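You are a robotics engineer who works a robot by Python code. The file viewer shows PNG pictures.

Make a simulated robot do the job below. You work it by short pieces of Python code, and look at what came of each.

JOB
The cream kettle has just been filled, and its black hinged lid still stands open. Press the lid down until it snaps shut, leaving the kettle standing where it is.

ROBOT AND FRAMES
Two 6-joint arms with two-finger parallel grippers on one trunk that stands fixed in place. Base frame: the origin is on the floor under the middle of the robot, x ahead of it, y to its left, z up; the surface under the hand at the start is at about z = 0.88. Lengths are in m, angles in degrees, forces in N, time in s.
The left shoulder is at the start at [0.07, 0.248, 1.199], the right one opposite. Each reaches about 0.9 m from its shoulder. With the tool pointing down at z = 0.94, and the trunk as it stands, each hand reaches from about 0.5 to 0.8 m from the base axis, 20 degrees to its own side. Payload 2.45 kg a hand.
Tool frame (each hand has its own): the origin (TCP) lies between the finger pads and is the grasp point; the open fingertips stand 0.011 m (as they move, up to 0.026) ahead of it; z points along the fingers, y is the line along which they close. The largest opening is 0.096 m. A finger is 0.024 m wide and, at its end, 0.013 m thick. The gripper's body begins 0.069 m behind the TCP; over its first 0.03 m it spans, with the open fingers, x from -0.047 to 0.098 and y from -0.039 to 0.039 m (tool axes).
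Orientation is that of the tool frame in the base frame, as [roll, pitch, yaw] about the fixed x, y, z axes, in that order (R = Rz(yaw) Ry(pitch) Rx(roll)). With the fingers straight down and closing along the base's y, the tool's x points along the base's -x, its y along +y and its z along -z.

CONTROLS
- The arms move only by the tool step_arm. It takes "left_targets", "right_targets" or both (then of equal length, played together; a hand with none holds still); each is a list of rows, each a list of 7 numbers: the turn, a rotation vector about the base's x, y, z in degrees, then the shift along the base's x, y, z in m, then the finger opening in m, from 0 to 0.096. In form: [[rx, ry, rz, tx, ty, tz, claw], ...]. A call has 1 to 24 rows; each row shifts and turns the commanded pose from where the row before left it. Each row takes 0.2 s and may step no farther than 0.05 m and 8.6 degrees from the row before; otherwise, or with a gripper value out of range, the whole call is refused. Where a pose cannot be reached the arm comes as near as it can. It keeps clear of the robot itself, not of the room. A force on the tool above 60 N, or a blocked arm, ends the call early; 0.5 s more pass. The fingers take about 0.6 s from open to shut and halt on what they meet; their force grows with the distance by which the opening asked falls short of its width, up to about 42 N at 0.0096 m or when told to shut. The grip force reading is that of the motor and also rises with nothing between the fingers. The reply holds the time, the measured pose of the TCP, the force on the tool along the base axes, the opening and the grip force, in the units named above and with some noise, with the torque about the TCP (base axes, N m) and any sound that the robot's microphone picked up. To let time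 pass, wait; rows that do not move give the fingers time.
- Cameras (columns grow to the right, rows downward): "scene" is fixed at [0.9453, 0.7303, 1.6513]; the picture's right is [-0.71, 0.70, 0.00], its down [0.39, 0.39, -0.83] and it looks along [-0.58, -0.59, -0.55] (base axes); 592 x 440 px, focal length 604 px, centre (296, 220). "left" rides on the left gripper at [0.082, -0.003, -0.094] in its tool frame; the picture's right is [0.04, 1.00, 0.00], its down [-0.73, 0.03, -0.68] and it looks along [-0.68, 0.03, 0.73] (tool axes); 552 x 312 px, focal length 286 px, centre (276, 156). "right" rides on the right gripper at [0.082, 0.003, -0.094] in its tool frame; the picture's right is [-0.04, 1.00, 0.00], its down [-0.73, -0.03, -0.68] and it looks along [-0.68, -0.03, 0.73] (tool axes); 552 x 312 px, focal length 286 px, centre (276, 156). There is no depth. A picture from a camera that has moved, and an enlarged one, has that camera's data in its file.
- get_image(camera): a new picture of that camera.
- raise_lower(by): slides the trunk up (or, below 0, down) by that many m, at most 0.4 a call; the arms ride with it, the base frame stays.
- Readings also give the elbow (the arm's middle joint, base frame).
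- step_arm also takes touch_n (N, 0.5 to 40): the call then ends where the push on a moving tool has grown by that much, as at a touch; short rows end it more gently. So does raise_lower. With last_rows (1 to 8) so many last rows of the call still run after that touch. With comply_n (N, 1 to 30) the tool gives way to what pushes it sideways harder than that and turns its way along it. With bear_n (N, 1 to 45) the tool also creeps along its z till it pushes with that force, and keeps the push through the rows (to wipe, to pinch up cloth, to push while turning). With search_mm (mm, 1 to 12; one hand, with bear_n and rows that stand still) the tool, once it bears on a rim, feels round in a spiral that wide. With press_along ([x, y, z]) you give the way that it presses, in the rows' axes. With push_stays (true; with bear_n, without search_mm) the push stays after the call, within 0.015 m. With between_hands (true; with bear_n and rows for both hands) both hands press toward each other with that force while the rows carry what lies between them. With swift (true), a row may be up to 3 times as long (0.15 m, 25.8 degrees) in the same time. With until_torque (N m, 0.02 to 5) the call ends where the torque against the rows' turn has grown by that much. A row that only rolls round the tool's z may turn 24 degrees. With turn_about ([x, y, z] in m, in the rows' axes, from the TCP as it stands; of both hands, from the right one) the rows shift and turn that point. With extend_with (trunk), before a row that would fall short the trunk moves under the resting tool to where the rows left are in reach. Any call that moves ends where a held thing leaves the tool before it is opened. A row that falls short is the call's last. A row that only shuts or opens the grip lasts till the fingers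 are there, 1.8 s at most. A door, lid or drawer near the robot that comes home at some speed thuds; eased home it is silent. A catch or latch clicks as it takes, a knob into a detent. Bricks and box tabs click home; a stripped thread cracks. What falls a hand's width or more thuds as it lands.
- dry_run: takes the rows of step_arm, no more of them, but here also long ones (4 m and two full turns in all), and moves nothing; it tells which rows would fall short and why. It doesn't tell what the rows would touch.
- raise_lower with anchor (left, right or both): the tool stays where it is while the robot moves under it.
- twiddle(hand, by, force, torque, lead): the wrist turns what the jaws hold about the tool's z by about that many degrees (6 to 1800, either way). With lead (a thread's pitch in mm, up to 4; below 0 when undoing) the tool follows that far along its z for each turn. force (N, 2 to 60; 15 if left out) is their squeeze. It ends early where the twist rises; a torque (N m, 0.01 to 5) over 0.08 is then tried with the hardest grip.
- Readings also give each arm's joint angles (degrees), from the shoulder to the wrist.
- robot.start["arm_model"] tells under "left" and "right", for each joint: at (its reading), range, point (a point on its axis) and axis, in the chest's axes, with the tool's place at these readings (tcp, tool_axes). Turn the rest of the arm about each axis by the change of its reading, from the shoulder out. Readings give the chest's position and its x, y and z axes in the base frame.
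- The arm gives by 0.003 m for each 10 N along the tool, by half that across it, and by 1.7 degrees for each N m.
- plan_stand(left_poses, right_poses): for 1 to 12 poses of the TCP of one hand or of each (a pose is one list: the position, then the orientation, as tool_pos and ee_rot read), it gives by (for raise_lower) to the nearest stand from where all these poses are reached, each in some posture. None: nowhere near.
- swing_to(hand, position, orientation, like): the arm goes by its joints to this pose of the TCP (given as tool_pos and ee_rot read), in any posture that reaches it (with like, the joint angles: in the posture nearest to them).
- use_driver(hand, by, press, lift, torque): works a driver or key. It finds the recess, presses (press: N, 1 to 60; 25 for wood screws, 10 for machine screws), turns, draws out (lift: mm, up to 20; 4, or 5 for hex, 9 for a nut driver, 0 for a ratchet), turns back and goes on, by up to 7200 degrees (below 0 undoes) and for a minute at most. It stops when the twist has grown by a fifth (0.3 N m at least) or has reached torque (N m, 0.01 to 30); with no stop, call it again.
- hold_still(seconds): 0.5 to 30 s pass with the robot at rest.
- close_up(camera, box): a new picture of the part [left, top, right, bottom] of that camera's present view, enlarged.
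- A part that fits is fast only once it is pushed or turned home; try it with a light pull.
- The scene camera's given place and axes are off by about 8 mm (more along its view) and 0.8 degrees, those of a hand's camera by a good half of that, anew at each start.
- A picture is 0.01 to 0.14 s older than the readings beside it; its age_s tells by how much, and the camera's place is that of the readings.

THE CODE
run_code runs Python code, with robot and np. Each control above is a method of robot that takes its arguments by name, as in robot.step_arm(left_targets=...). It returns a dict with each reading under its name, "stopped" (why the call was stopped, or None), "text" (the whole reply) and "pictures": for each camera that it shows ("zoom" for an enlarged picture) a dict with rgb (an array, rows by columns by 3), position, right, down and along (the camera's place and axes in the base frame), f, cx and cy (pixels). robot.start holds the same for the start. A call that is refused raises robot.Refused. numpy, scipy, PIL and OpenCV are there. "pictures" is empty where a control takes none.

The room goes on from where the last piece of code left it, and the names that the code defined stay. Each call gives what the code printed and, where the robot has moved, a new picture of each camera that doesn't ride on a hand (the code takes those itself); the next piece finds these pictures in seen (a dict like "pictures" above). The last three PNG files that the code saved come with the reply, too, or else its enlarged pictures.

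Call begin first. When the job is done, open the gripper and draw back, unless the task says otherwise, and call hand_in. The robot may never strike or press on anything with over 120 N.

Request:
begin()

```text
The code runs in /workdir/runs/start0.
time: 0.0
left_tool_pos: [0.429, 0.4838, 1.4762]
left_ee_rot: [-179.9, -0.1, 180.0]
left_ft_force: [-0.2, 0.5, 0.4]
left_moment: [0.01, 0.01, 0.01]
left_grip_width: 0.096
left_grasp_force: 0.0
left_joint angles: [169.6, 23.2, 0.0, 52.6, -25.1, -113.7, -15.1]
left_elbow: [0.1634, 0.3959, 1.5313]
right_tool_pos: [0.6483, 0.0167, 1.2674]
right_ee_rot: [-179.9, -0.1, 179.9]
right_ft_force: [-0.4, -0.1, -0.4]
right_moment: [0.0, 0.0, 0.01]
right_grip_width: 0.096
right_grasp_force: 0.0
right_joint angles: [116.6, -22.4, 0.0, 1.7, 10.7, -112.7, 24.4]
right_elbow: [0.3951, -0.1072, 1.3269]
trunk travel left (down, up): [-0.684, 0.156]
chest position: [0.0054, 0.0026, 1.1984]
chest axes: [[1.0, 0.0004, -0.0037], [-0.0004, 1.0, -0.0019], [0.0037, 0.0019, 1.0]]
at 0 s; pictures: scene
```

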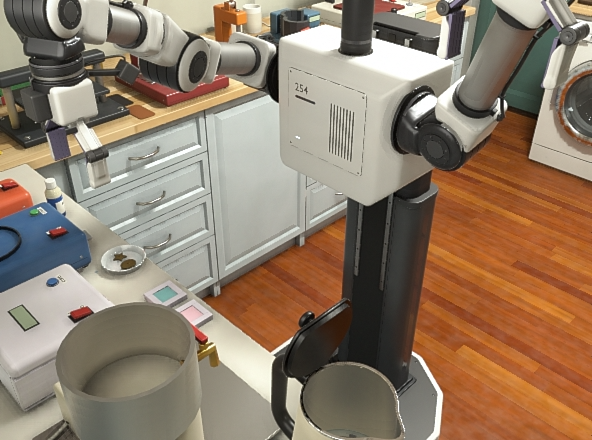

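```python
from PIL import Image
import json
def save(p,name,scale=1):
    im=Image.fromarray(p['rgb'].astype(np.uint8))
    if scale!=1: im=im.resize((int(im.width*scale),int(im.height*scale)),Image.LANCZOS)
    im.save(name)
L=robot.get_image(camera='left'); R=robot.get_image(camera='right')
print(L['text']);print(L['pictures'].keys())
pl=L['pictures']['left'];pr=R['pictures']['right']
for p in (pl,pr): print({k:v for k,v in p.items() if k!='rgb'})
save(pl,'l.png',2);save(pr,'r.png',2)
z=robot.close_up(camera='scene',box=[230,270,430,440])
save(z['pictures']['zoom'],'z.png')
print({k:v for k,v in z['pictures']['zoom'].items() if k!='rgb'})
print(robot.start['arm_model'])
```

```text
taken
dict_keys(['left'])
{'position': array([0.3465, 0.4809, 1.5694]), 'right': array([-4.190e-02,  9.991e-01, -9.000e-04]), 'down': array([0.7349, 0.0313, 0.6774]), 'along': array([ 0.6768,  0.0277, -0.7356]), 'f': 286.2, 'cx': 276.0, 'cy': 156.0, 'age_s': 0.044}
{'position': array([0.5659, 0.021 , 1.3607]), 'right': array([ 0.0418,  0.9991, -0.002 ]), 'down': array([ 0.7342, -0.0293,  0.6784]), 'along': array([ 0.6777, -0.0298, -0.7347]), 'f': 286.2, 'cx': 276.0, 'cy': 156.0, 'age_s': 0.024}
{'position': array([0.9453, 0.7303, 1.6513]), 'right': array([-0.7127,  0.7015,  0.    ]), 'down': array([ 0.3879,  0.394 , -0.8332]), 'along': array([-0.5845, -0.5938, -0.5529]), 'f': 1564.4, 'cx': 208.0, 'cy': -129.4, 'age_s': 0.052}
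{'left': {'at': [169.59, 23.23, 0.0, 52.63, -25.13, -113.74, -15.13], 'range': [[-66.0, 170.0], [-23.0, 147.0], [0.0, 0.0], [2.0, 144.0], [-164.0, 164.0], [-115.0, 115.0], [-172.0, 172.0]], 'point': [[0.0656, 0.1736, 0.0008], [0.0656, 0.2459, 0.001], [0.0839, 0.2902, 0.103], [0.1572, 0.3935, 0.3356], [0.2305, 0.427, 0.4019], [0.4169, 0.4775, 0.4884], [0.4172, 0.4776, 0.4334]], 'axis': [[0.0, -1.0, -0.0019], [-0.9842, -0.0003, 0.1771], [0.0, 0.0, 0.0], [-0.0699, 0.9197, -0.3865], [-0.881, -0.2386, -0.4086], [0.262, -0.9651, -0.0012], [-0.0061, -0.0029, 1.0]], 'slides': [False, False, False, False, False, False, False], 'tcp': [0.4181, 0.4781, 0.2818], 'tool_axes': [[-1.0, -0.001, -0.0061], [-0.001, 1.0, 0.0029], [0.0061, 0.0029, -1.0]]}, 'right': {'at': [116.62, -22.4, 0.0, 1.67, 10.65, -112.69, 24.38], 'range': [[-66.0, 170.0], [-23.0, 147.0], [0.0, 0.0], [2.0, 144.0], [-164.0, 164.0], [-115.0, 115.0], [-172.0, 172.0]], 'point': [[0.0656, -0.1782, 0.0002], [0.0656, -0.2505, 0.0], [0.1586, -0.2077, 0.0472], [0.3896, -0.1076, 0.1295], [0.4598, -0.0694, 0.1965], [0.6371, 0.011, 0.2795], [0.6374, 0.0112, 0.2245]], 'axis': [[0.0, -1.0, -0.0019], [0.4514, 0.0017, -0.8923], [0.0, 0.0, 0.0], [-0.3401, 0.9249, -0.1703], [0.8378, 0.3802, 0.3919], [0.4132, -0.9106, 0.0002], [0.0061, 0.0026, -1.0]], 'slides': [False, False, False, False, False, False, False], 'tcp': [0.6383, 0.0116, 0.0729], 'tool_axes': [[-1.0, -0.0004, -0.0061], [-0.0004, 1.0, 0.0026], [0.0061, 0.0026, -1.0]]}}
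at 0 s; pictures: l.png, r.png, z.png
```

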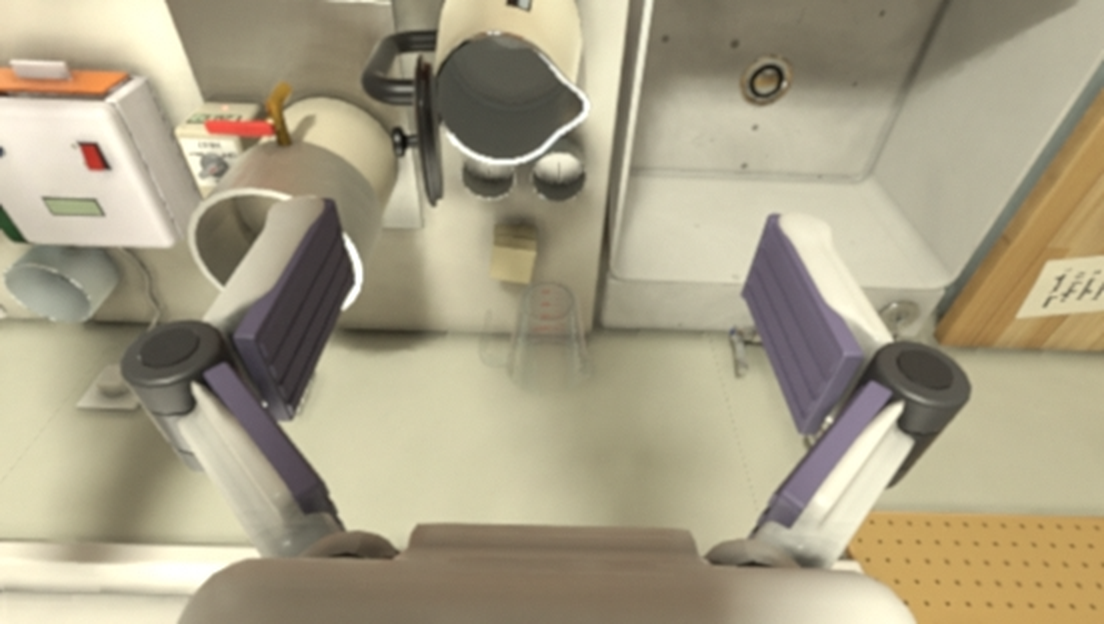

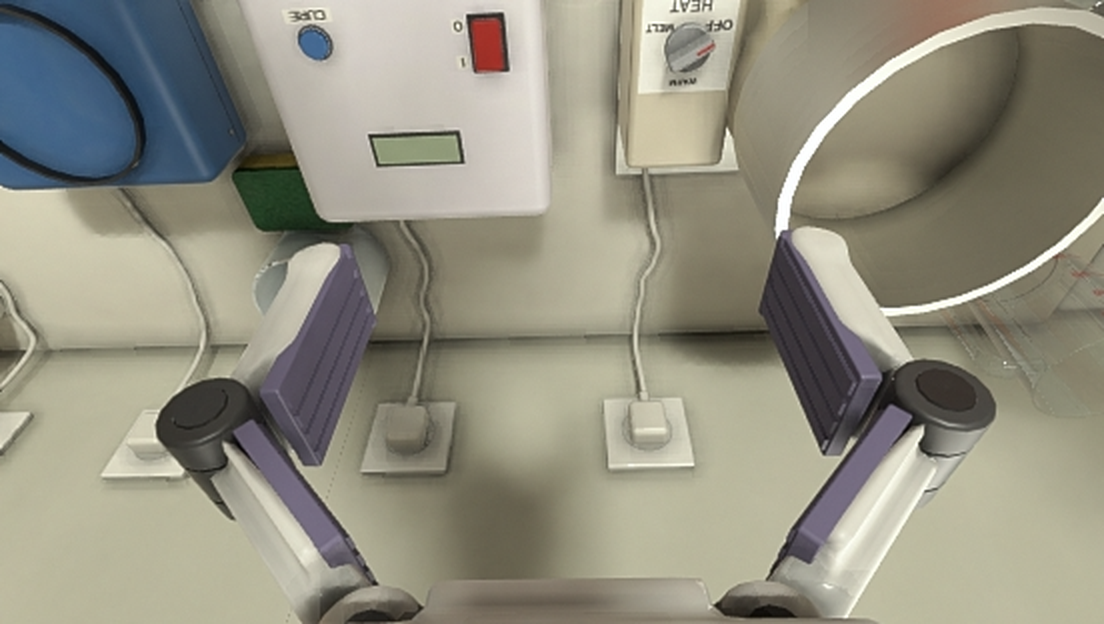

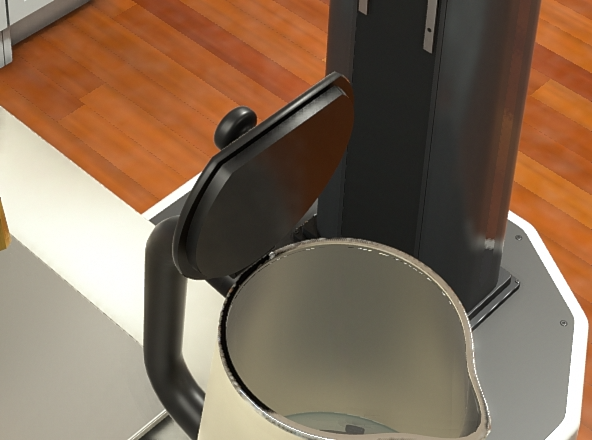

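```python
def ray(p,u,v):
    d=p['along']+p['right']*(u-p['cx'])/p['f']+p['down']*(v-p['cy'])/p['f']
    return np.array(p['position']),d/np.linalg.norm(d)
def tri(*rs):
    A=np.zeros((3,3));b=np.zeros(3)
    for o,d in rs:
        M=np.eye(3)-np.outer(d,d);A+=M;b+=M@o
    x=np.linalg.solve(A,b)
    return x,[float(np.linalg.norm(np.cross(x-o,d))) for o,d in rs]
def proj(p,X):
    d=np.array(X)-p['position'];z=d@p['along']
    return np.array([p['cx']+p['f']*(d@p['right'])/z,p['cy']+p['f']*(d@p['down'])/z])
def atz(r,z):
    o,d=r;return o+d*(z-o[2])/d[2]
zs=z['pictures']['zoom']
print('spout',tri(ray(zs,487,432),ray(pl,293.5,52)))
print('knob',tri(ray(zs,235,128),ray(pl,200,71)))
zl=robot.close_up(camera='left',box=[160,0,320,120])['pictures']['zoom']
save(zl,'zl.png',1.5)
print({k:v for k,v in zl.items() if k!='rgb'},zl['rgb'].shape)
```

```text
spout (array([0.55491105, 0.51427006, 1.07339139]), [0.006314433074332007, 0.006314433074331948])
knob (array([0.55943602, 0.36421828, 1.1519898 ]), [0.006892191505898053, 0.006892191505897916])
{'position': array([0.3465, 0.4809, 1.5694]), 'right': array([-4.190e-02,  9.991e-01, -9.000e-04]), 'down': array([0.7349, 0.0313, 0.6774]), 'along': array([ 0.6768,  0.0277, -0.7356]), 'f': 744.1, 'cx': 369.6, 'cy': 405.6, 'age_s': 0.044} (312, 552, 3)
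at 0 s; pictures: zl.png
```

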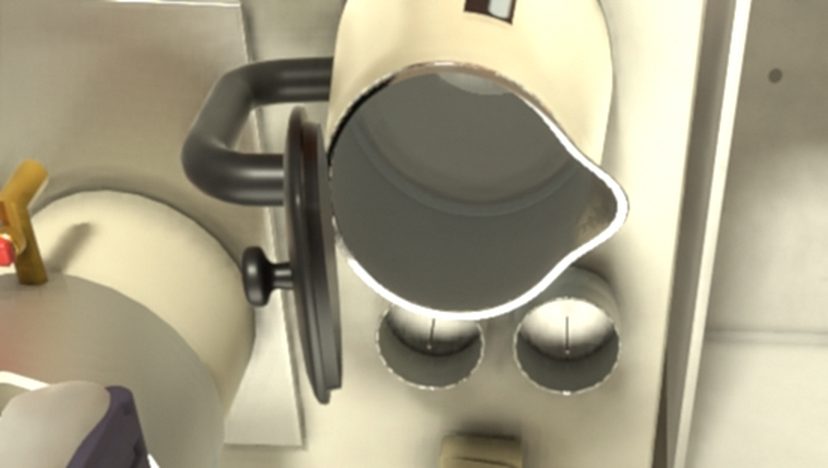

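```python
from scipy.spatial.transform import Rotation as Rot
state={}
def upd(r):
    state.update({k:v for k,v in r.items() if k not in('pictures','text')});return r
upd(robot.start)
def pose(h='left'):
    return np.array(state[h+'_tool_pos'],float),Rot.from_euler('xyz',state[h+'_ee_rot'],degrees=True)
def mkrows(p0,R0,p1,R1,claw,step=0.03,ang=6):
    dp=np.array(p1)-p0; rv=(R1*R0.inv()).as_rotvec(degrees=True)
    n=max(1,int(np.ceil(max(np.linalg.norm(dp)/step,np.linalg.norm(rv)/ang))))
    return [list(map(float,[*(rv/n),*(dp/n),claw]))]*n
def show(r,h='left'):
    print('t',r.get('time'),'stop',r['stopped'],'pos',r[h+'_tool_pos'],'rot',r[h+'_ee_rot'],'F',r[h+'_ft_force'],'M',r[h+'_moment'],'w',r[h+'_grip_width'],'elb',r[h+'_elbow'],'j',r[h+'_joint angles'])
def goto(p1,R1=None,claw=0.096,h='left',dry=False,step=0.03,ang=6,**kw):
    p0,R0=pose(h)
    if R1 is None:R1=R0
    rows=mkrows(p0,R0,p1,R1,claw,step,ang)
    if dry:
        r=robot.dry_run(**{h+'_targets':mkrows(p0,R0,p1,R1,claw,max(step,0.04),8)[:24]});print(r['text']);return r
    for i in range(0,len(rows),24):
        r=upd(robot.step_arm(**{h+'_targets':rows[i:i+24]},**kw));show(r,h)
        if r['stopped']:print(r['text']);break
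    return r
Rdown=Rot.from_euler('xyz',[180,0,180],degrees=True)
print(list(robot.start.keys()))
for tgt,Rr in [([0.43,0.43,1.36],Rdown),([0.40,0.40,1.30],Rdown),([0.52,0.44,1.36],Rot.from_euler('y',25,degrees=True)*Rdown),([0.555,0.44,1.30],Rdown),([0.555,0.32,1.2],Rdown)]:
    goto(tgt,Rr,dry=True)
```

```text
['stopped', 'text', 'time', 'left_tool_pos', 'left_ee_rot', 'left_ft_force', 'left_moment', 'left_grip_width', 'left_grasp_force', 'left_joint angles', 'left_elbow', 'right_tool_pos', 'right_ee_rot', 'right_ft_force', 'right_moment', 'right_grip_width', 'right_grasp_force', 'right_joint angles', 'right_elbow', 'trunk travel left (down, up)', 'chest position', 'chest axes', 'pictures', 'arm_model']
left hand would fall short: row 1, 2, 3, 4 (row 1: joint 1 at its end (1 is at the shoulder); short by 0.022 m and 0.0 degrees; no clear posture reaches the last pose from here; it does with the tool turned by [-11.0, 11.0, 0.0] degrees about the base axes; with extend_with the robot looks for a place from which the rows are in reach)
left hand would fall short: row 1, 2, 3, 4, 5 (row 1: joint 1 at its end (1 is at the shoulder); short by 0.031 m and 0.0 degrees; no clear posture reaches the last pose from here; it does with the tool turned by [-21.0, 21.0, 0.0] degrees about the base axes; with extend_with the robot looks for a place from which the rows are in reach)
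left hand would fall short: row 2, 3, 4 (row 2: joint 5 at its end (1 is at the shoulder); short by 0.018 m and 3.0 degrees; the last pose is in reach with the trunk moved by 0.1 m; with extend_with the robot looks for a place from which the rows are in reach)
every row is in reach
every row is in reach
at 0 s; pictures: scene
```

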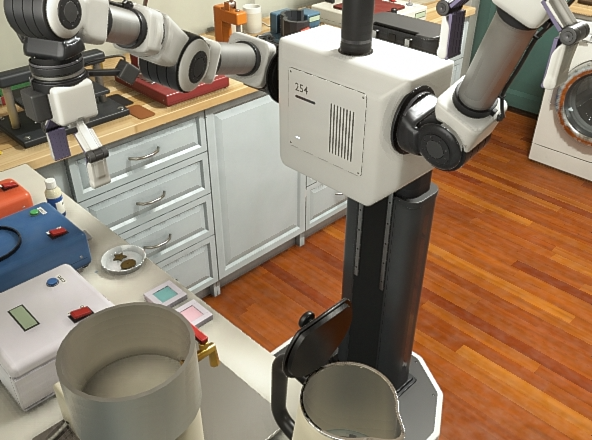

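```python
D=[180,0,180]
for poses in ([[0.555,0.34,1.2]+D,[0.555,0.34,1.3]+D,[0.555,0.48,1.09]+D,[0.555,0.44,1.2]+D],
              [[0.43,0.43,1.33]+D],[[0.45,0.43,1.30]+D],[[0.47,0.40,1.30]+D],[[0.43,0.55,1.30]+D],[[0.45,0.43,1.40]+D]):
    r=robot.plan_stand(left_poses=poses);print(r['text'])
# pot rim
ps=robot.start['pictures']['scene']
for zz in (1.10,1.15,1.2):
    print(zz,[np.round(atz(ray(ps,u,v),zz),3) for u,v in [(56,360),(197,345),(130,303),(120,402)]])
    print('   R',[np.round(atz(ray(pr,u/2,v/2),zz),3) for u,v in [(782,220),(900,310),(1030,15),(880,70)]])
    print('   L',[np.round(atz(ray(pl,u/2,v/2),zz),3) for u,v in [(192,240),(358,270),(260,192)]])
```

```text
by: 0.1
by: None
by: None
by: 0.1
by: None
by: None
1.1 [array([0.789, 0.153, 1.1  ]), array([0.651, 0.253, 1.1  ]), array([0.668, 0.125, 1.1  ]), array([0.767, 0.264, 1.1  ])]
   R [array([0.744, 0.137, 1.1  ]), array([0.813, 0.225, 1.1  ]), array([0.645, 0.217, 1.1  ]), array([0.666, 0.163, 1.1  ])]
   L [array([0.696, 0.135, 1.1  ]), array([0.727, 0.294, 1.1  ]), array([0.638, 0.219, 1.1  ])]
1.15 [array([0.803, 0.205, 1.15 ]), array([0.677, 0.297, 1.15 ]), array([0.693, 0.18 , 1.15 ]), array([0.783, 0.307, 1.15 ])]
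   R [array([0.71 , 0.115, 1.15 ]), array([0.766, 0.186, 1.15 ]), array([0.63, 0.18, 1.15]), array([0.647, 0.135, 1.15 ])]
   L [array([0.659, 0.172, 1.15 ]), array([0.687, 0.314, 1.15 ]), array([0.607, 0.247, 1.15 ])]
1.2 [array([0.817, 0.258, 1.2  ]), array([0.704, 0.34 , 1.2  ]), array([0.718, 0.235, 1.2  ]), array([0.799, 0.349, 1.2  ])]
   R [array([0.676, 0.093, 1.2  ]), array([0.718, 0.147, 1.2  ]), array([0.615, 0.142, 1.2  ]), array([0.627, 0.108, 1.2  ])]
   L [array([0.622, 0.209, 1.2  ]), array([0.646, 0.334, 1.2  ]), array([0.576, 0.275, 1.2  ])]
at 0 s; pictures: scene
```

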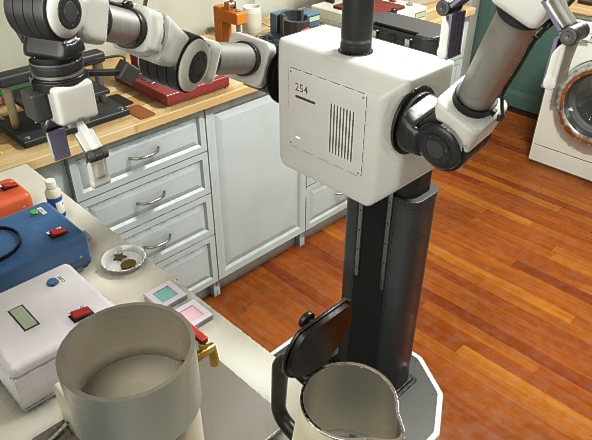

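```python
r=upd(robot.raise_lower(by=0.1,anchor='left'));print(r['text'])
for tgt,Rr in [([0.47,0.40,1.32],Rdown),([0.47,0.44,1.34],Rdown),([0.46,0.52,1.32],Rdown),([0.5,0.34,1.3],Rdown)]:
    goto(tgt,Rr,dry=True)
```

```text
time: 0.8
left_tool_pos: [0.4294, 0.4841, 1.476]
left_ee_rot: [-179.9, -0.1, 180.0]
left_ft_force: [0.5, -0.8, -0.1]
left_moment: [0.02, 0.0, 0.01]
left_grip_width: 0.096
left_grasp_force: 0.1
left_joint angles: [170.3, 23.8, 0.0, 55.2, -25.4, -112.1, -14.3]
left_elbow: [0.1579, 0.3992, 1.5419]
left hand out of reach, approached as far as the arm can: row 1
right_tool_pos: [0.6479, 0.0155, 1.2752]
right_ee_rot: [-179.8, -0.2, 179.9]
right_ft_force: [0.3, -0.5, 0.5]
right_moment: [0.01, 0.0, -0.04]
right_grip_width: 0.096
right_grasp_force: 0.0
right_joint angles: [117.2, -22.4, 0.0, 2.8, 10.8, -112.2, 24.3]
right_elbow: [0.3936, -0.1084, 1.337]
trunk travel left (down, up): [-0.692, 0.148]
chest position: [0.0048, 0.0024, 1.2073]
chest axes: [[1.0, -0.0001, -0.0034], [0.0001, 1.0, -0.0019], [0.0034, 0.0019, 1.0]]
left hand would fall short: row 1, 2, 3, 4, 5 (row 1: joint 1 at its end (1 is at the shoulder); short by 0.03 m and 0.0 degrees; the last pose is in reach with the trunk moved by 0.05 m; with extend_with the robot looks for a place from which the rows are in reach)
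left hand would fall short: row 1, 2, 3 (row 1: joint 1 at its end (1 is at the shoulder); short by 0.025 m and 0.0 degrees; the last pose is in reach with the trunk moved by -0.05 m; with extend_with the robot looks for a place from which the rows are in reach)
left hand would fall short: row 1, 2, 3 (row 1: joint 1 at its end (1 is at the shoulder); short by 0.022 m and 0.0 degrees; the last pose is in reach with the trunk moved by -0.05 m; with extend_with the robot looks for a place from which the rows are in reach)
left hand would fall short: row 1, 2, 3, 4 (row 1: joint 1 at its end (1 is at the shoulder); short by 0.03 m and 0.0 degrees; another posture of the arm reaches the last pose; with extend_with the robot looks for a place from which the rows are in reach)
at 1 s; pictures: scene
```

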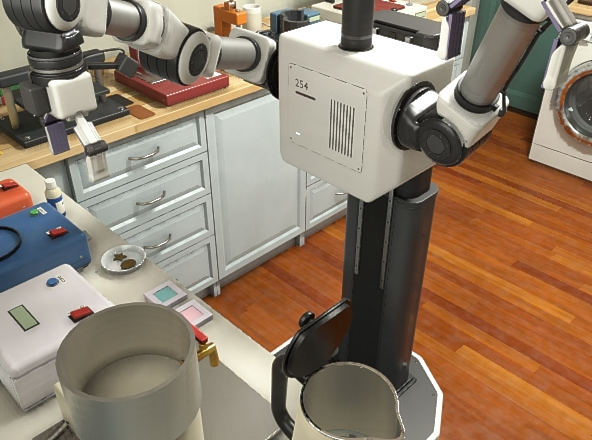

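```python
r=goto([0.53,0.45,1.40],Rdown,dry=True)
if 'every row' in r['text']:
    goto([0.53,0.45,1.40],Rdown)
    p2=robot.get_image(camera='left')['pictures']['left'];save(p2,'l.png',2)
    for tgt,Rr in [([0.50,0.40,1.32],Rdown),([0.48,0.44,1.30],Rdown),([0.48,0.52,1.30],Rdown),([0.5,0.34,1.3],Rdown),([0.48,0.44,1.26],Rdown)]:
        goto(tgt,Rr,dry=True)
```

```text
every row is in reach
t 2.9 stop None pos [0.5284, 0.4485, 1.4022] rot [-179.9, -0.1, 180.0] F [-0.6, -0.3, 0.0] M [0.0, -0.04, -0.01] w 0.096 elb [0.2319, 0.376, 1.5243] j [158.0, 20.0, 0.0, 55.2, -18.8, -100.9, -11.4]
every row is in reach
every row is in reach
every row is in reach
every row is in reach
every row is in reach
at 3 s; pictures: scene, l.png
```

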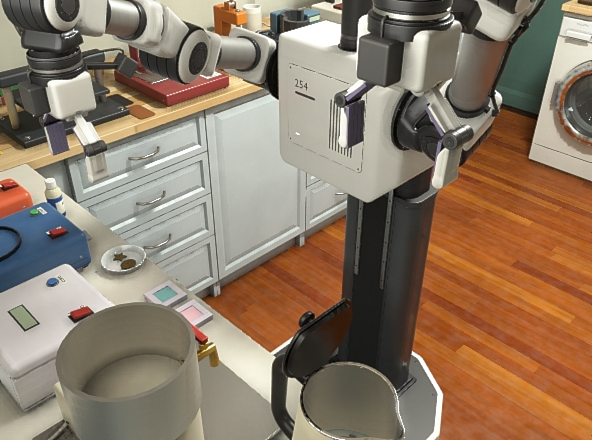

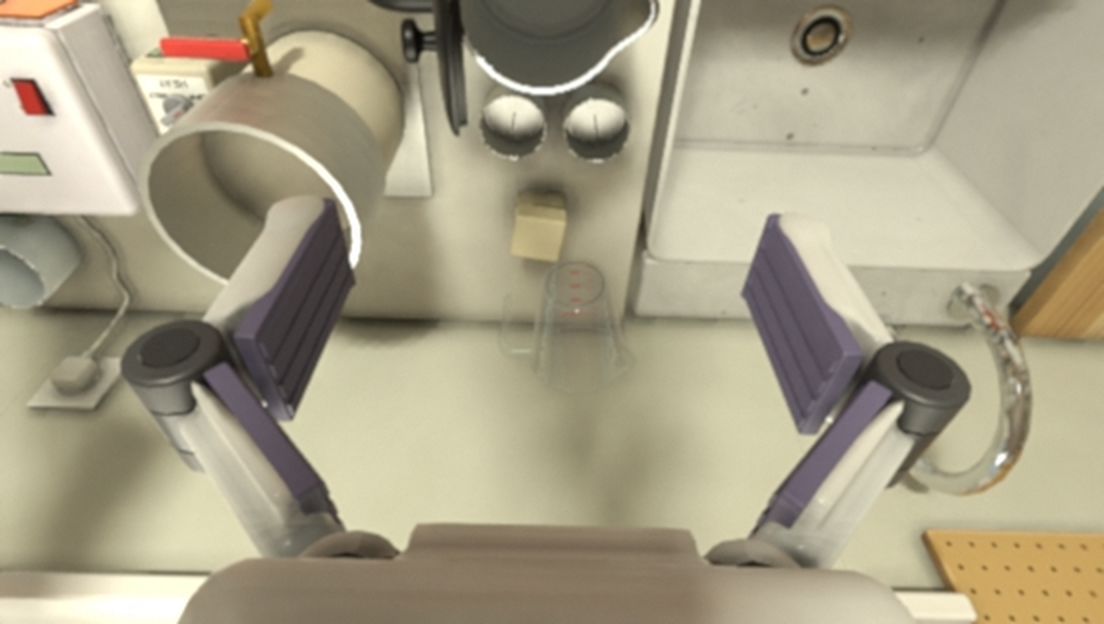

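```python
goto([0.485,0.52,1.29],Rdown)
p3=robot.get_image(camera='left')['pictures']['left'];save(p3,'l3.png',2)
goto([0.485,0.35,1.29],Rdown)
p4=robot.get_image(camera='left')['pictures']['left'];save(p4,'l4.png',2)
```

```text
t 5.1 stop None pos [0.4853, 0.522, 1.2887] rot [-180.0, 0.2, -180.0] F [-1.0, 0.0, -0.1] M [0.0, -0.01, 0.04] w 0.096 elb [0.1693, 0.4693, 1.4982] j [166.8, 35.6, 0.0, 79.5, -34.8, -85.0, -6.1]
t 7.5 stop None pos [0.4856, 0.3462, 1.2907] rot [179.7, -0.3, -179.9] F [0.1, -0.9, 0.2] M [0.01, 0.03, -0.01] w 0.096 elb [0.1697, 0.3454, 1.5579] j [168.5, 14.5, 0.0, 94.8, -15.1, -73.9, 1.4]
at 8 s; pictures: scene, l3.png, l4.png
```

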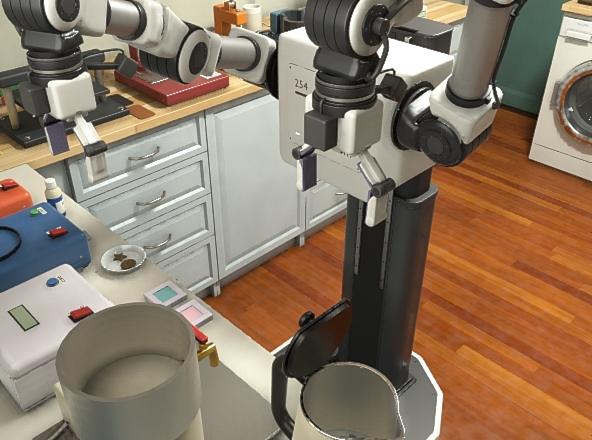

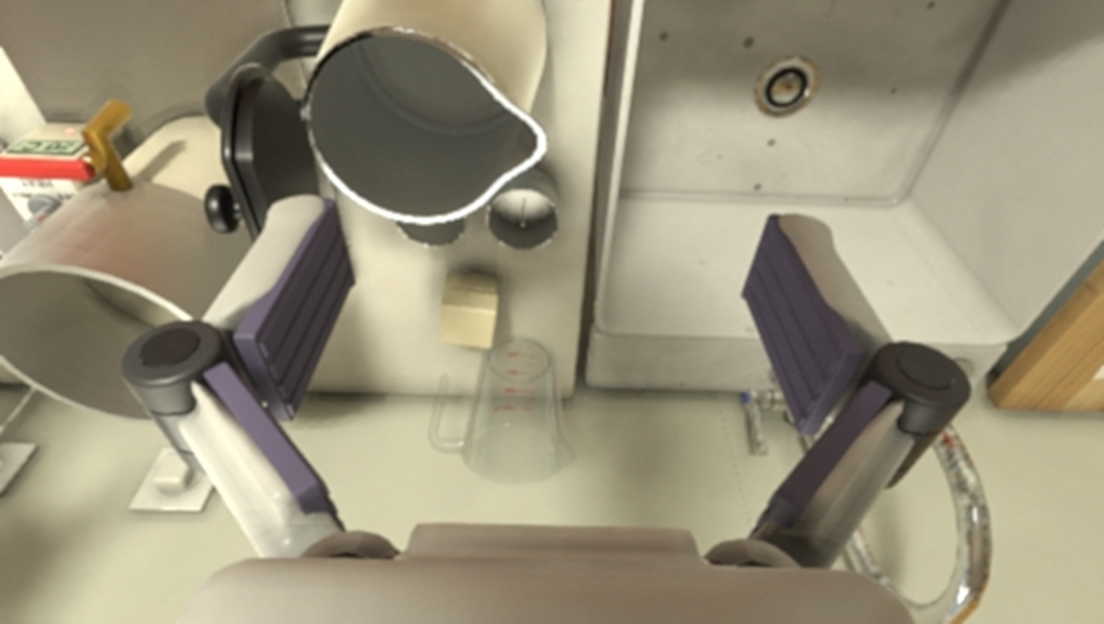

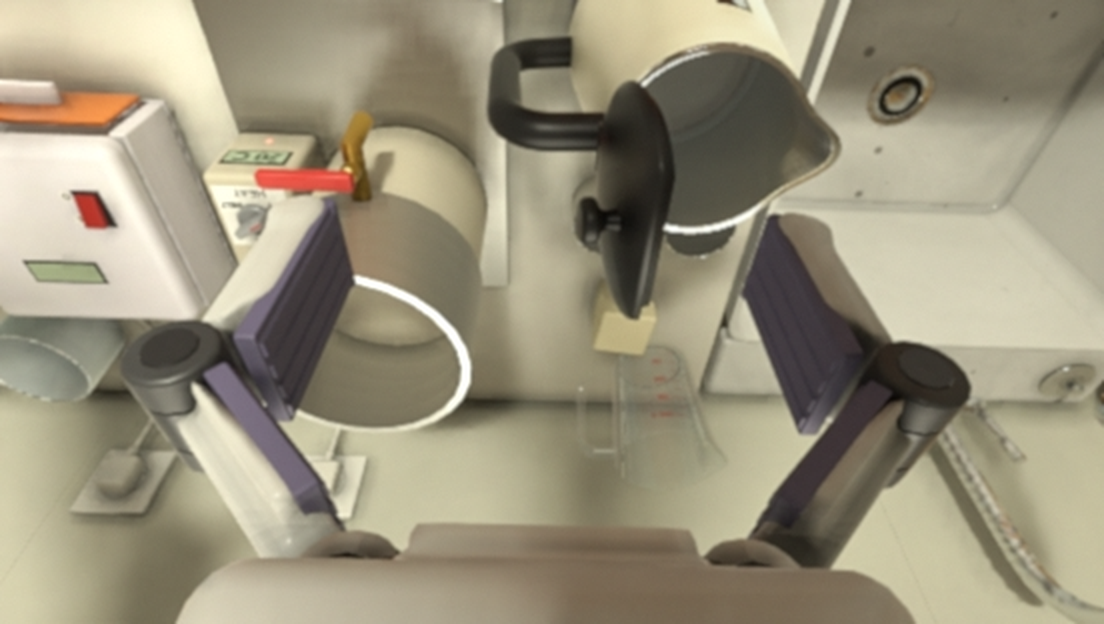

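```python
def rr(p,u,v): return ray(p,u/2,v/2)
knob=tri(rr(p3,220,209),rr(p4,588,222),rr(p2,410,41),ray(zl,256/1.5,276/1.5));print('knob',knob)
sp=tri(rr(p3,542,143),rr(p4,837,146),rr(p2,657,8),ray(zl,623/1.5,207/1.5));print('spout',sp)
from scipy.optimize import least_squares
pts=[(p3,[(308,115),(318,70),(345,42),(390,30),(430,38),(322,165),(355,200),(400,218),(440,220),(470,207)]),
     (p4,[(645,80),(680,54),(720,46),(760,54),(670,229),(700,230),(735,222)]),
     (p2,[(480,60),(510,84),(545,91),(580,80)])]
def res(x):
    out=[]
    for p,l in pts:
        for u,v in l:
            q=atz(rr(p,u,v),x[2]);out.append(np.hypot(q[0]-x[0],q[1]-x[1])-x[3])
    return out
s=least_squares(res,[0.555,0.44,1.08,0.06]);print(s.x,np.round(s.fun,4))
print('hinge',atz(rr(p3,305,112),s.x[2]),tri(rr(p3,305,112),ray(zs,270,256)))
print('handle corner',tri(rr(p3,220,100),rr(p4,505,120),ray(zl,205/1.5,165/1.5)))
z4=robot.close_up(camera='left',box=[230,0,430,170])['pictures']['zoom'];save(z4,'z4.png',2)
```

```text
knob (array([0.5576222 , 0.36769845, 1.14979566]), [0.0010408222910823263, 0.000900206428351444, 0.00025663916470174646, 0.001917426916801745])
spout (array([0.55583008, 0.51972857, 1.06845038]), [0.003055911553416966, 0.003182936221612694, 0.0006860260720571823, 0.001041204224336198])
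[0.5574638  0.44121103 1.06936369 0.05783761] [-0.0015 -0.0012 -0.0005 -0.0001 -0.0004  0.0006  0.0017  0.0005  0.0009
 -0.0008  0.0002  0.0018  0.0009 -0.0002  0.     -0.0005  0.0002 -0.0012
 -0.0002  0.0001 -0.0006]
hinge [0.54530939 0.38458489 1.06936369] (array([0.54829407, 0.37696401, 1.06784987]), [0.006506740373348385, 0.006506740373348497])
handle corner (array([0.55715398, 0.32092638, 1.03607824]), [0.0022634646212869873, 0.0017279968445051183, 0.0020961524286049844])
at 8 s; pictures: z4.png
```

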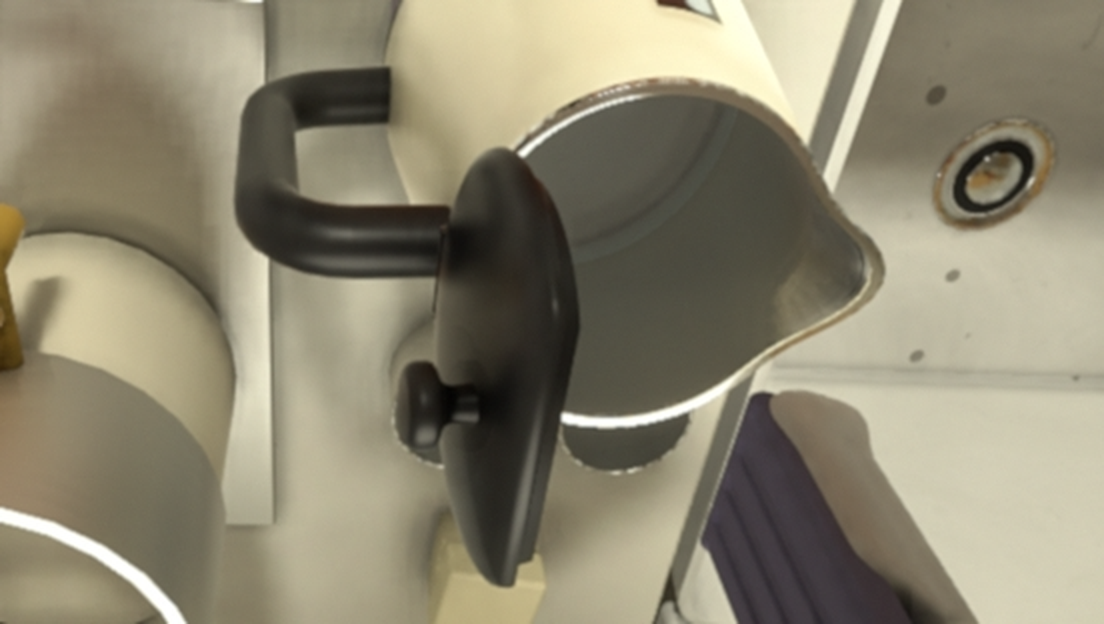

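```python
from PIL import ImageDraw
H=np.array([0.5575,0.379,1.074])
def lidpts(th,R=0.060,d=0.062,h=0.003,H=H):
    t=np.radians(th);e=np.array([0,np.cos(t),np.sin(t)]);n=np.array([0,-np.sin(t),np.cos(t)])
    a=np.linspace(0,2*np.pi,48)
    return [H+d*e+h*n+R*(np.cos(x)*e+np.sin(x)*np.array([1,0,0])) for x in a]
def overlay(p,curves,sc):
    im=Image.fromarray(p['rgb'].astype(np.uint8));im=im.resize((im.width*sc,im.height*sc),Image.LANCZOS)
    dr=ImageDraw.Draw(im)
    for c,col in curves:
        dr.line([tuple(proj(p,X)*sc) for X in c],fill=col,width=1)
    return im
cur=[(lidpts(70),'red'),(lidpts(80),'lime'),(lidpts(90),'cyan')]
overlay(z4,cur,2).save('o1.png');overlay(zl,cur,2).save('o2.png');overlay(p3,cur,3).crop((150,0,950,500)).save('o3.png')
```

```text
at 8 s; pictures: o1.png, o2.png, o3.png
```

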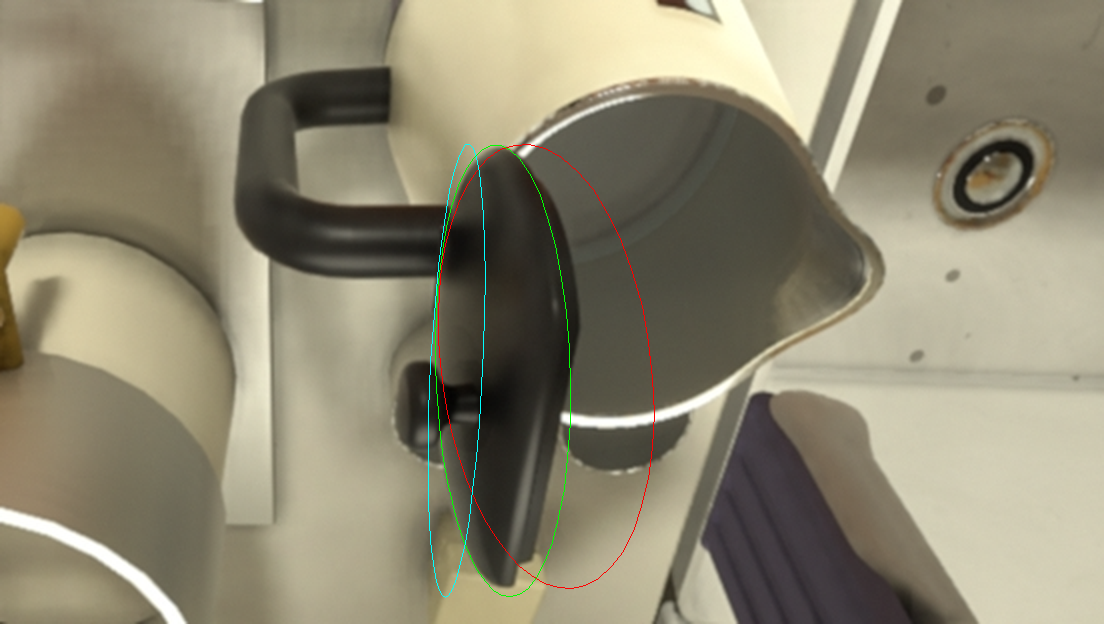

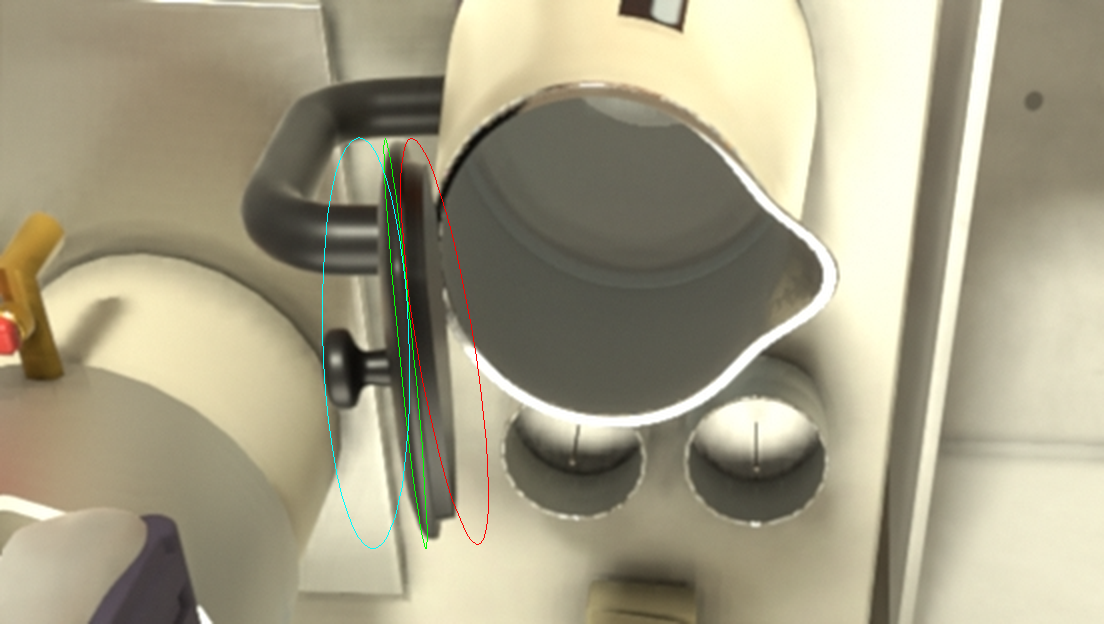

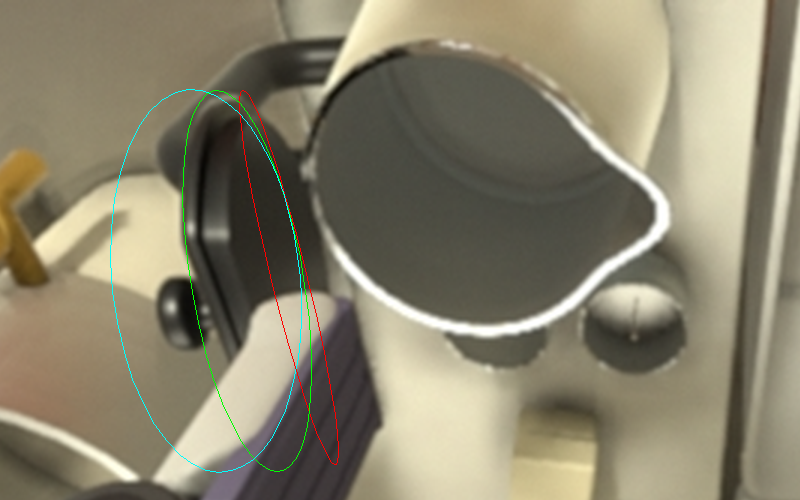

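```python
t=np.radians(80);e=np.array([0,np.cos(t),np.sin(t)]);n=np.array([0,-np.sin(t),np.cos(t)])
def loc(X): d=X-H;return np.round([d[0],d@e,d@n],4)
a=tri(ray(z4,560/2,305/2),ray(p3,340/3,237/3),ray(zl,398/2,266/2));print(a,loc(a[0]))
b=tri(ray(z4,503/2,583/2),ray(zl,430/2,537/2),rr(p2,457,133));print(b,loc(b[0]))
print(loc(knob[0]))
for u,v in [(335,72),(215,160),(235,128)]:
    o,d=ray(zs,u,v);X=o+d*((H+(0.004 if u!=235 else 0.024)*n-o)@n)/(d@n);print(X,loc(X))
# close the fingers and look at the tips
r=upd(robot.step_arm(left_targets=[[0,0,0,0,0,0,0.0]]));show(r)
p5=robot.get_image(camera='left')['pictures']['left'];save(p5,'l5.png',2)
```

```text
(array([0.51570153, 0.39397464, 1.17322518]), [0.001377237594774202, 0.002338539645050717, 0.0015253978680333153]) [-0.0418  0.1003  0.0025]
(array([0.60427372, 0.3935947 , 1.16687275]), [0.0002403896251351195, 0.0004977516206286995, 0.00034215384156508687]) [0.0468 0.094  0.0018]
[0.0001 0.0727 0.0243]
[0.53899901 0.39689747 1.19853669] [-0.0185  0.1258  0.004 ]
[0.61250458 0.39631537 1.19523541] [0.055  0.1224 0.004 ]
[0.57594424 0.3721095  1.17313253] [0.0184 0.0964 0.024 ]
t 9.1 stop None pos [0.4853, 0.3479, 1.2907] rot [179.6, -0.1, -179.9] F [-0.9, -0.7, 0.5] M [0.0, 0.0, -0.02] w 0.0002 elb [0.1725, 0.3453, 1.5561] j [168.6, 14.6, 0.0, 94.9, -15.4, -73.7, 1.5]
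at 9 s; pictures: scene, l5.png
```

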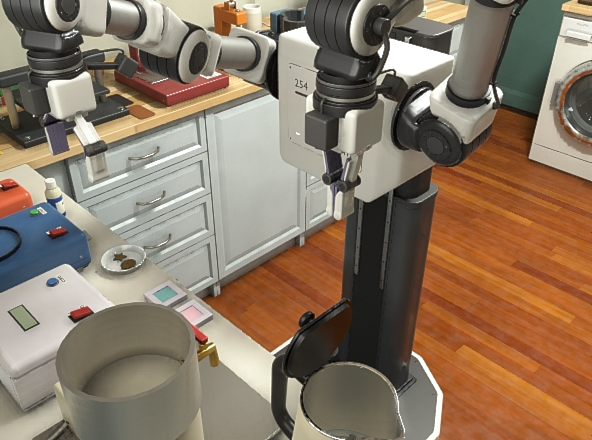

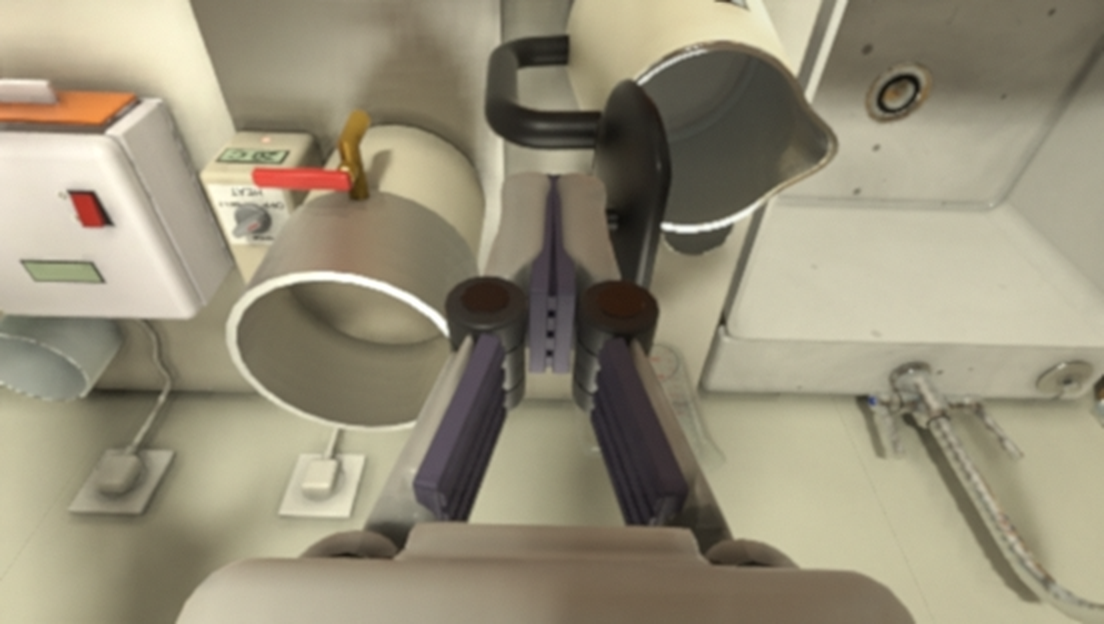

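```python
X0=0.527
def tcp_at(th,r=0.084,h=0.008):
    t=np.radians(th);e=np.array([0,np.cos(t),np.sin(t)]);n=np.array([0,-np.sin(t),np.cos(t)])
    C=H+r*e+h*n;return np.array([X0,C[1]-0.012,C[2]+0.026])
for th in (80,60,40,20,0):print(th,tcp_at(th))
goto([X0,0.35,1.25],Rdown,claw=0)
goto([X0,0.355,1.185],Rdown,claw=0,touch_n=4)
rows=[];p=pose()[0]
for th in range(80,-11,-5):
    q=tcp_at(th);rows.append([0,0,0,*map(float,q-p),0]);p=q
print(robot.dry_run(left_targets=rows)['text'])
p6=robot.get_image(camera='left')['pictures']['left'];save(p6,'l6.png',2)
save(robot.close_up(camera='scene',box=[230,270,430,440])['pictures']['zoom'],'z.png')
```

```text
80 [0.527      0.37370798 1.18411304]
60 [0.527      0.4020718  1.17674613]
40 [0.527      0.42620543 1.16012251]
20 [0.527      0.44319802 1.13624723]
0 [0.527 0.451 1.108]
t 10.7 stop None pos [0.5301, 0.3472, 1.2476] rot [-179.9, -0.1, -179.9] F [0.0, 0.1, -0.7] M [0.01, 0.0, 0.02] w 0.0002 elb [0.2228, 0.3411, 1.5389] j [160.4, 14.3, 0.0, 91.3, -14.3, -68.9, 0.5]
t 14.4 stop None pos [0.5255, 0.3568, 1.1857] rot [-179.9, -0.1, -179.9] F [-0.2, -0.4, -0.6] M [0.02, 0.0, -0.02] w 0.0002 elb [0.2323, 0.358, 1.529] j [157.6, 17.3, 0.0, 98.4, -18.5, -59.5, 3.0]
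every row is in reach
at 14 s; pictures: scene, l6.png, z.png
```

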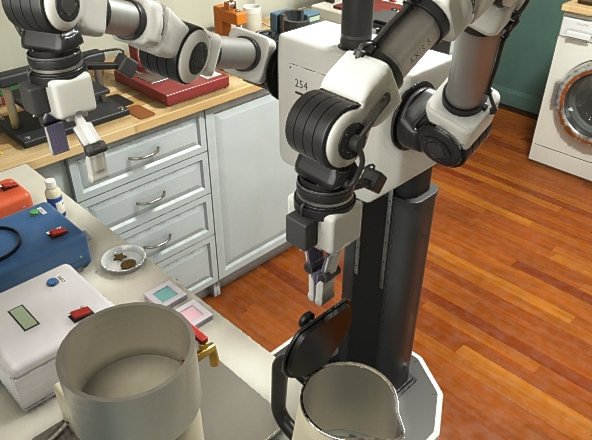

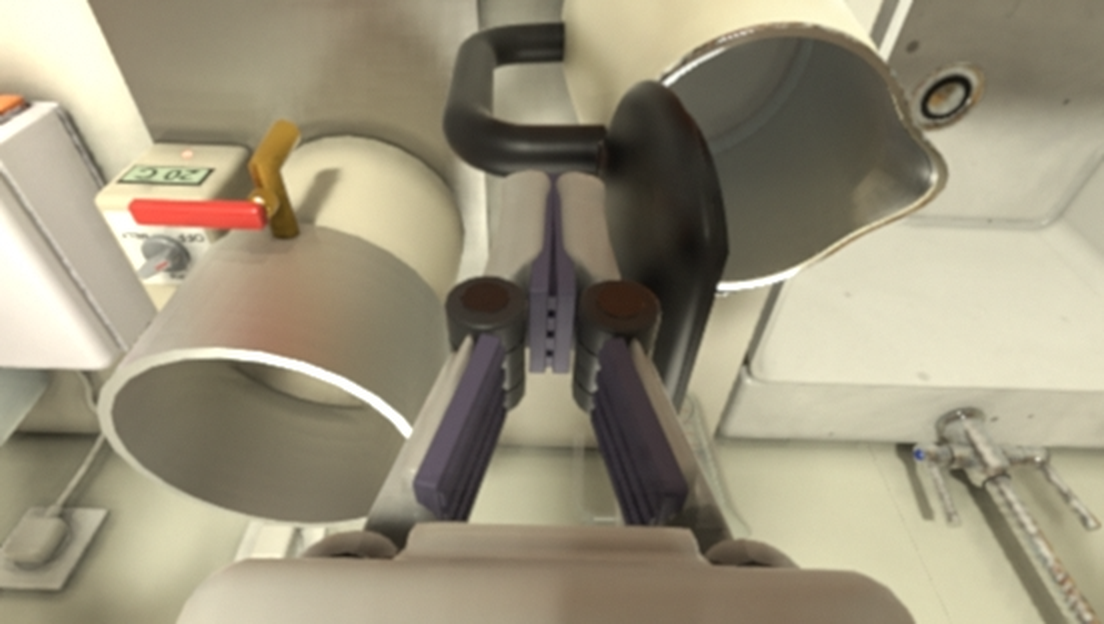

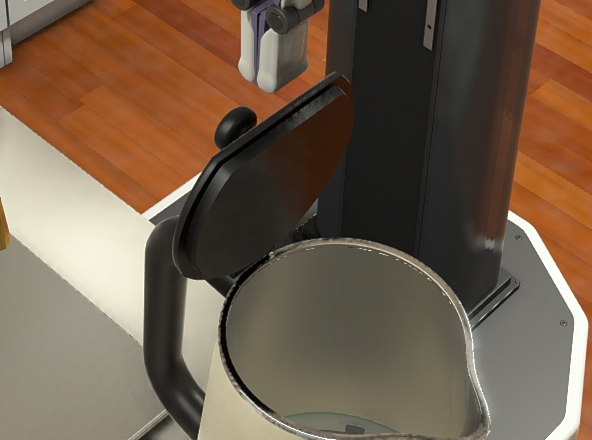

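```python
print('tip in scene',proj(zs,pose()[0]-[0,0,0.026]),'knob in scene',proj(zs,knob[0]))
def arc(ths,touch=5,**kw):
    rows=[];p=pose()[0]
    for th in ths:
        q=tcp_at(th,**kw);rows.append([0,0,0,*map(float,q-p),0]);p=q
    r=upd(robot.step_arm(left_targets=rows,touch_n=touch));print(r['text'].split('right_tool_pos')[0]);print([l for l in r['text'].split('\n') if 'sound' in l.lower()],r['stopped'])
    return r
def look():
    p=robot.get_image(camera='left')['pictures']['left'];save(p,'l.png',2)
    s=robot.close_up(camera='scene',box=[230,270,430,440])['pictures']['zoom'];save(s,'z.png');return p,s
r=arc([84,80,75,70,65,60,55],r=0.082)
p7,s7=look()
```

```text
tip in scene [286.71338859  81.45885362] knob in scene [255.70901074 141.64998907]
time: 17.2
left_tool_pos: [0.5249, 0.408, 1.172]
left_ee_rot: [-179.8, -0.1, -179.9]
left_ft_force: [-0.2, -0.3, -0.1]
left_moment: [0.05, 0.03, 0.0]
left_grip_width: 0.0002
left_grasp_force: 31.8
left_joint angles: [156.6, 25.0, 0.0, 96.1, -26.3, -61.0, 3.0]
left_elbow: [0.2319, 0.4084, 1.5053]

[] None
at 17 s; pictures: scene, l.png, z.png
```

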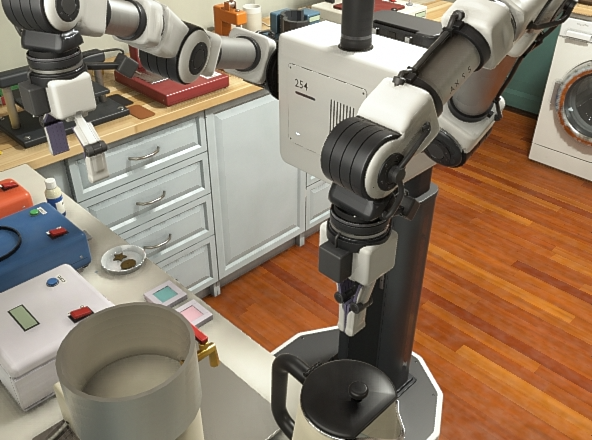

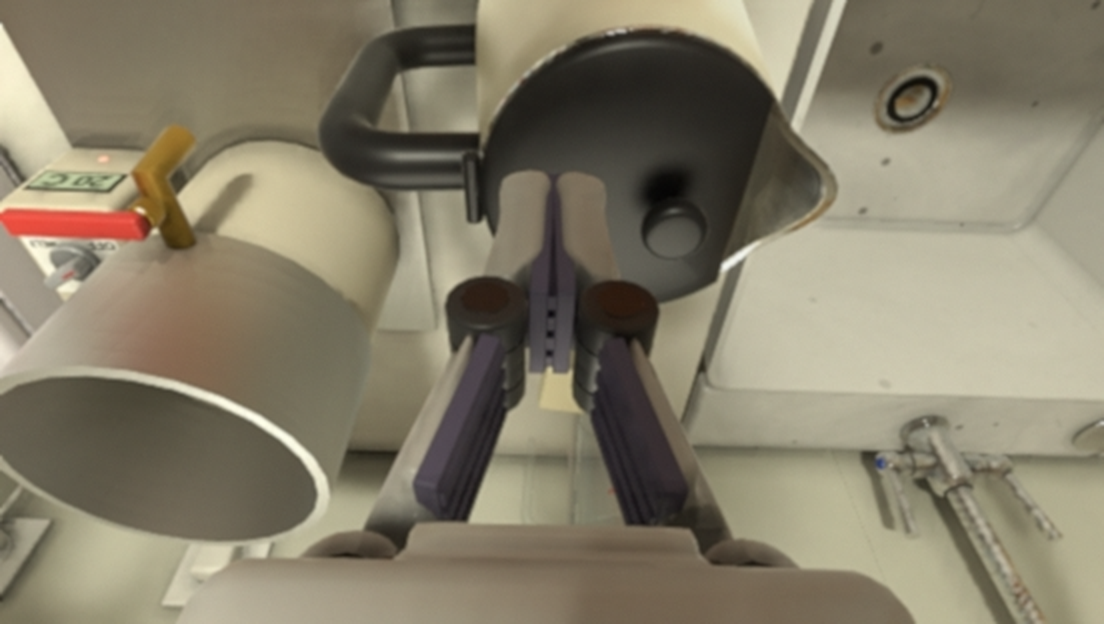

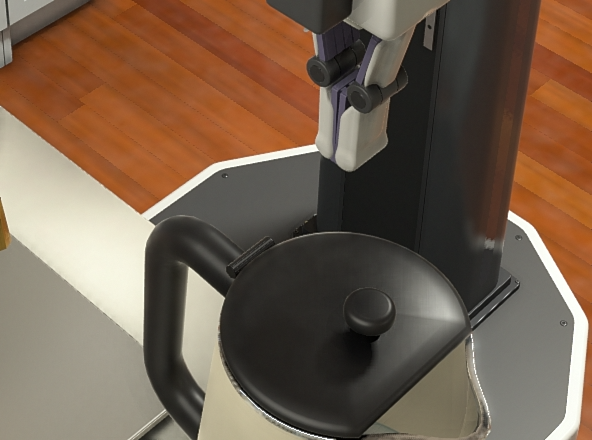

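```python
print(r['text']);print(r.keys())
goto([0.52,0.47,1.18],Rdown,claw=0)
p8,s8=look()
print('knob top from last view',[atz(rr(p7,674,236),zz) for zz in (1.10,1.105,1.11)])
```

```text
time: 17.2
left_tool_pos: [0.5249, 0.408, 1.172]
left_ee_rot: [-179.8, -0.1, -179.9]
left_ft_force: [-0.2, -0.3, -0.1]
left_moment: [0.05, 0.03, 0.0]
left_grip_width: 0.0002
left_grasp_force: 31.8
left_joint angles: [156.6, 25.0, 0.0, 96.1, -26.3, -61.0, 3.0]
left_elbow: [0.2319, 0.4084, 1.5053]
right_tool_pos: [0.6483, 0.0166, 1.2748]
right_ee_rot: [-179.9, -0.2, 179.9]
right_ft_force: [0.0, 0.2, -0.6]
right_moment: [0.0, -0.03, 0.01]
right_grip_width: 0.096
right_grasp_force: 0.1
right_joint angles: [117.8, -22.4, 0.0, 3.8, 11.0, -111.7, 24.1]
right_elbow: [0.3909, -0.1022, 1.3436]
left joints allow a turn about the tool's z of: [170.0, -170.0]
trunk travel left (down, up): [-0.692, 0.148]
chest position: [0.0049, 0.0016, 1.2069]
chest axes: [[1.0, 0.0, -0.0041], [0.0, 1.0, -0.0019], [0.0041, 0.0019, 1.0]]
heard: click
dict_keys(['stopped', 'text', 'time', 'left_tool_pos', 'left_ee_rot', 'left_ft_force', 'left_moment', 'left_grip_width', 'left_grasp_force', 'left_joint angles', 'left_elbow', 'right_tool_pos', 'right_ee_rot', 'right_ft_force', 'right_moment', 'right_grip_width', 'right_grasp_force', 'right_joint angles', 'right_elbow', "left joints allow a turn about the tool's z of", 'trunk travel left (down, up)', 'chest position', 'chest axes', 'heard', 'pictures'])
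t 18.2 stop None pos [0.5221, 0.4718, 1.1804] rot [-179.9, 0.2, 179.9] F [0.0, -1.0, -0.3] M [0.01, -0.03, -0.01] w 0.0002 elb [0.2198, 0.453, 1.4881] j [157.8, 33.1, 0.0, 90.8, -33.4, -66.7, 0.4]
knob top from last view [array([0.55924142, 0.45280467, 1.1       ]), array([0.55578439, 0.4513798 , 1.105     ]), array([0.55232736, 0.44995492, 1.11      ])]
at 18 s; pictures: scene, l.png, z.png
```

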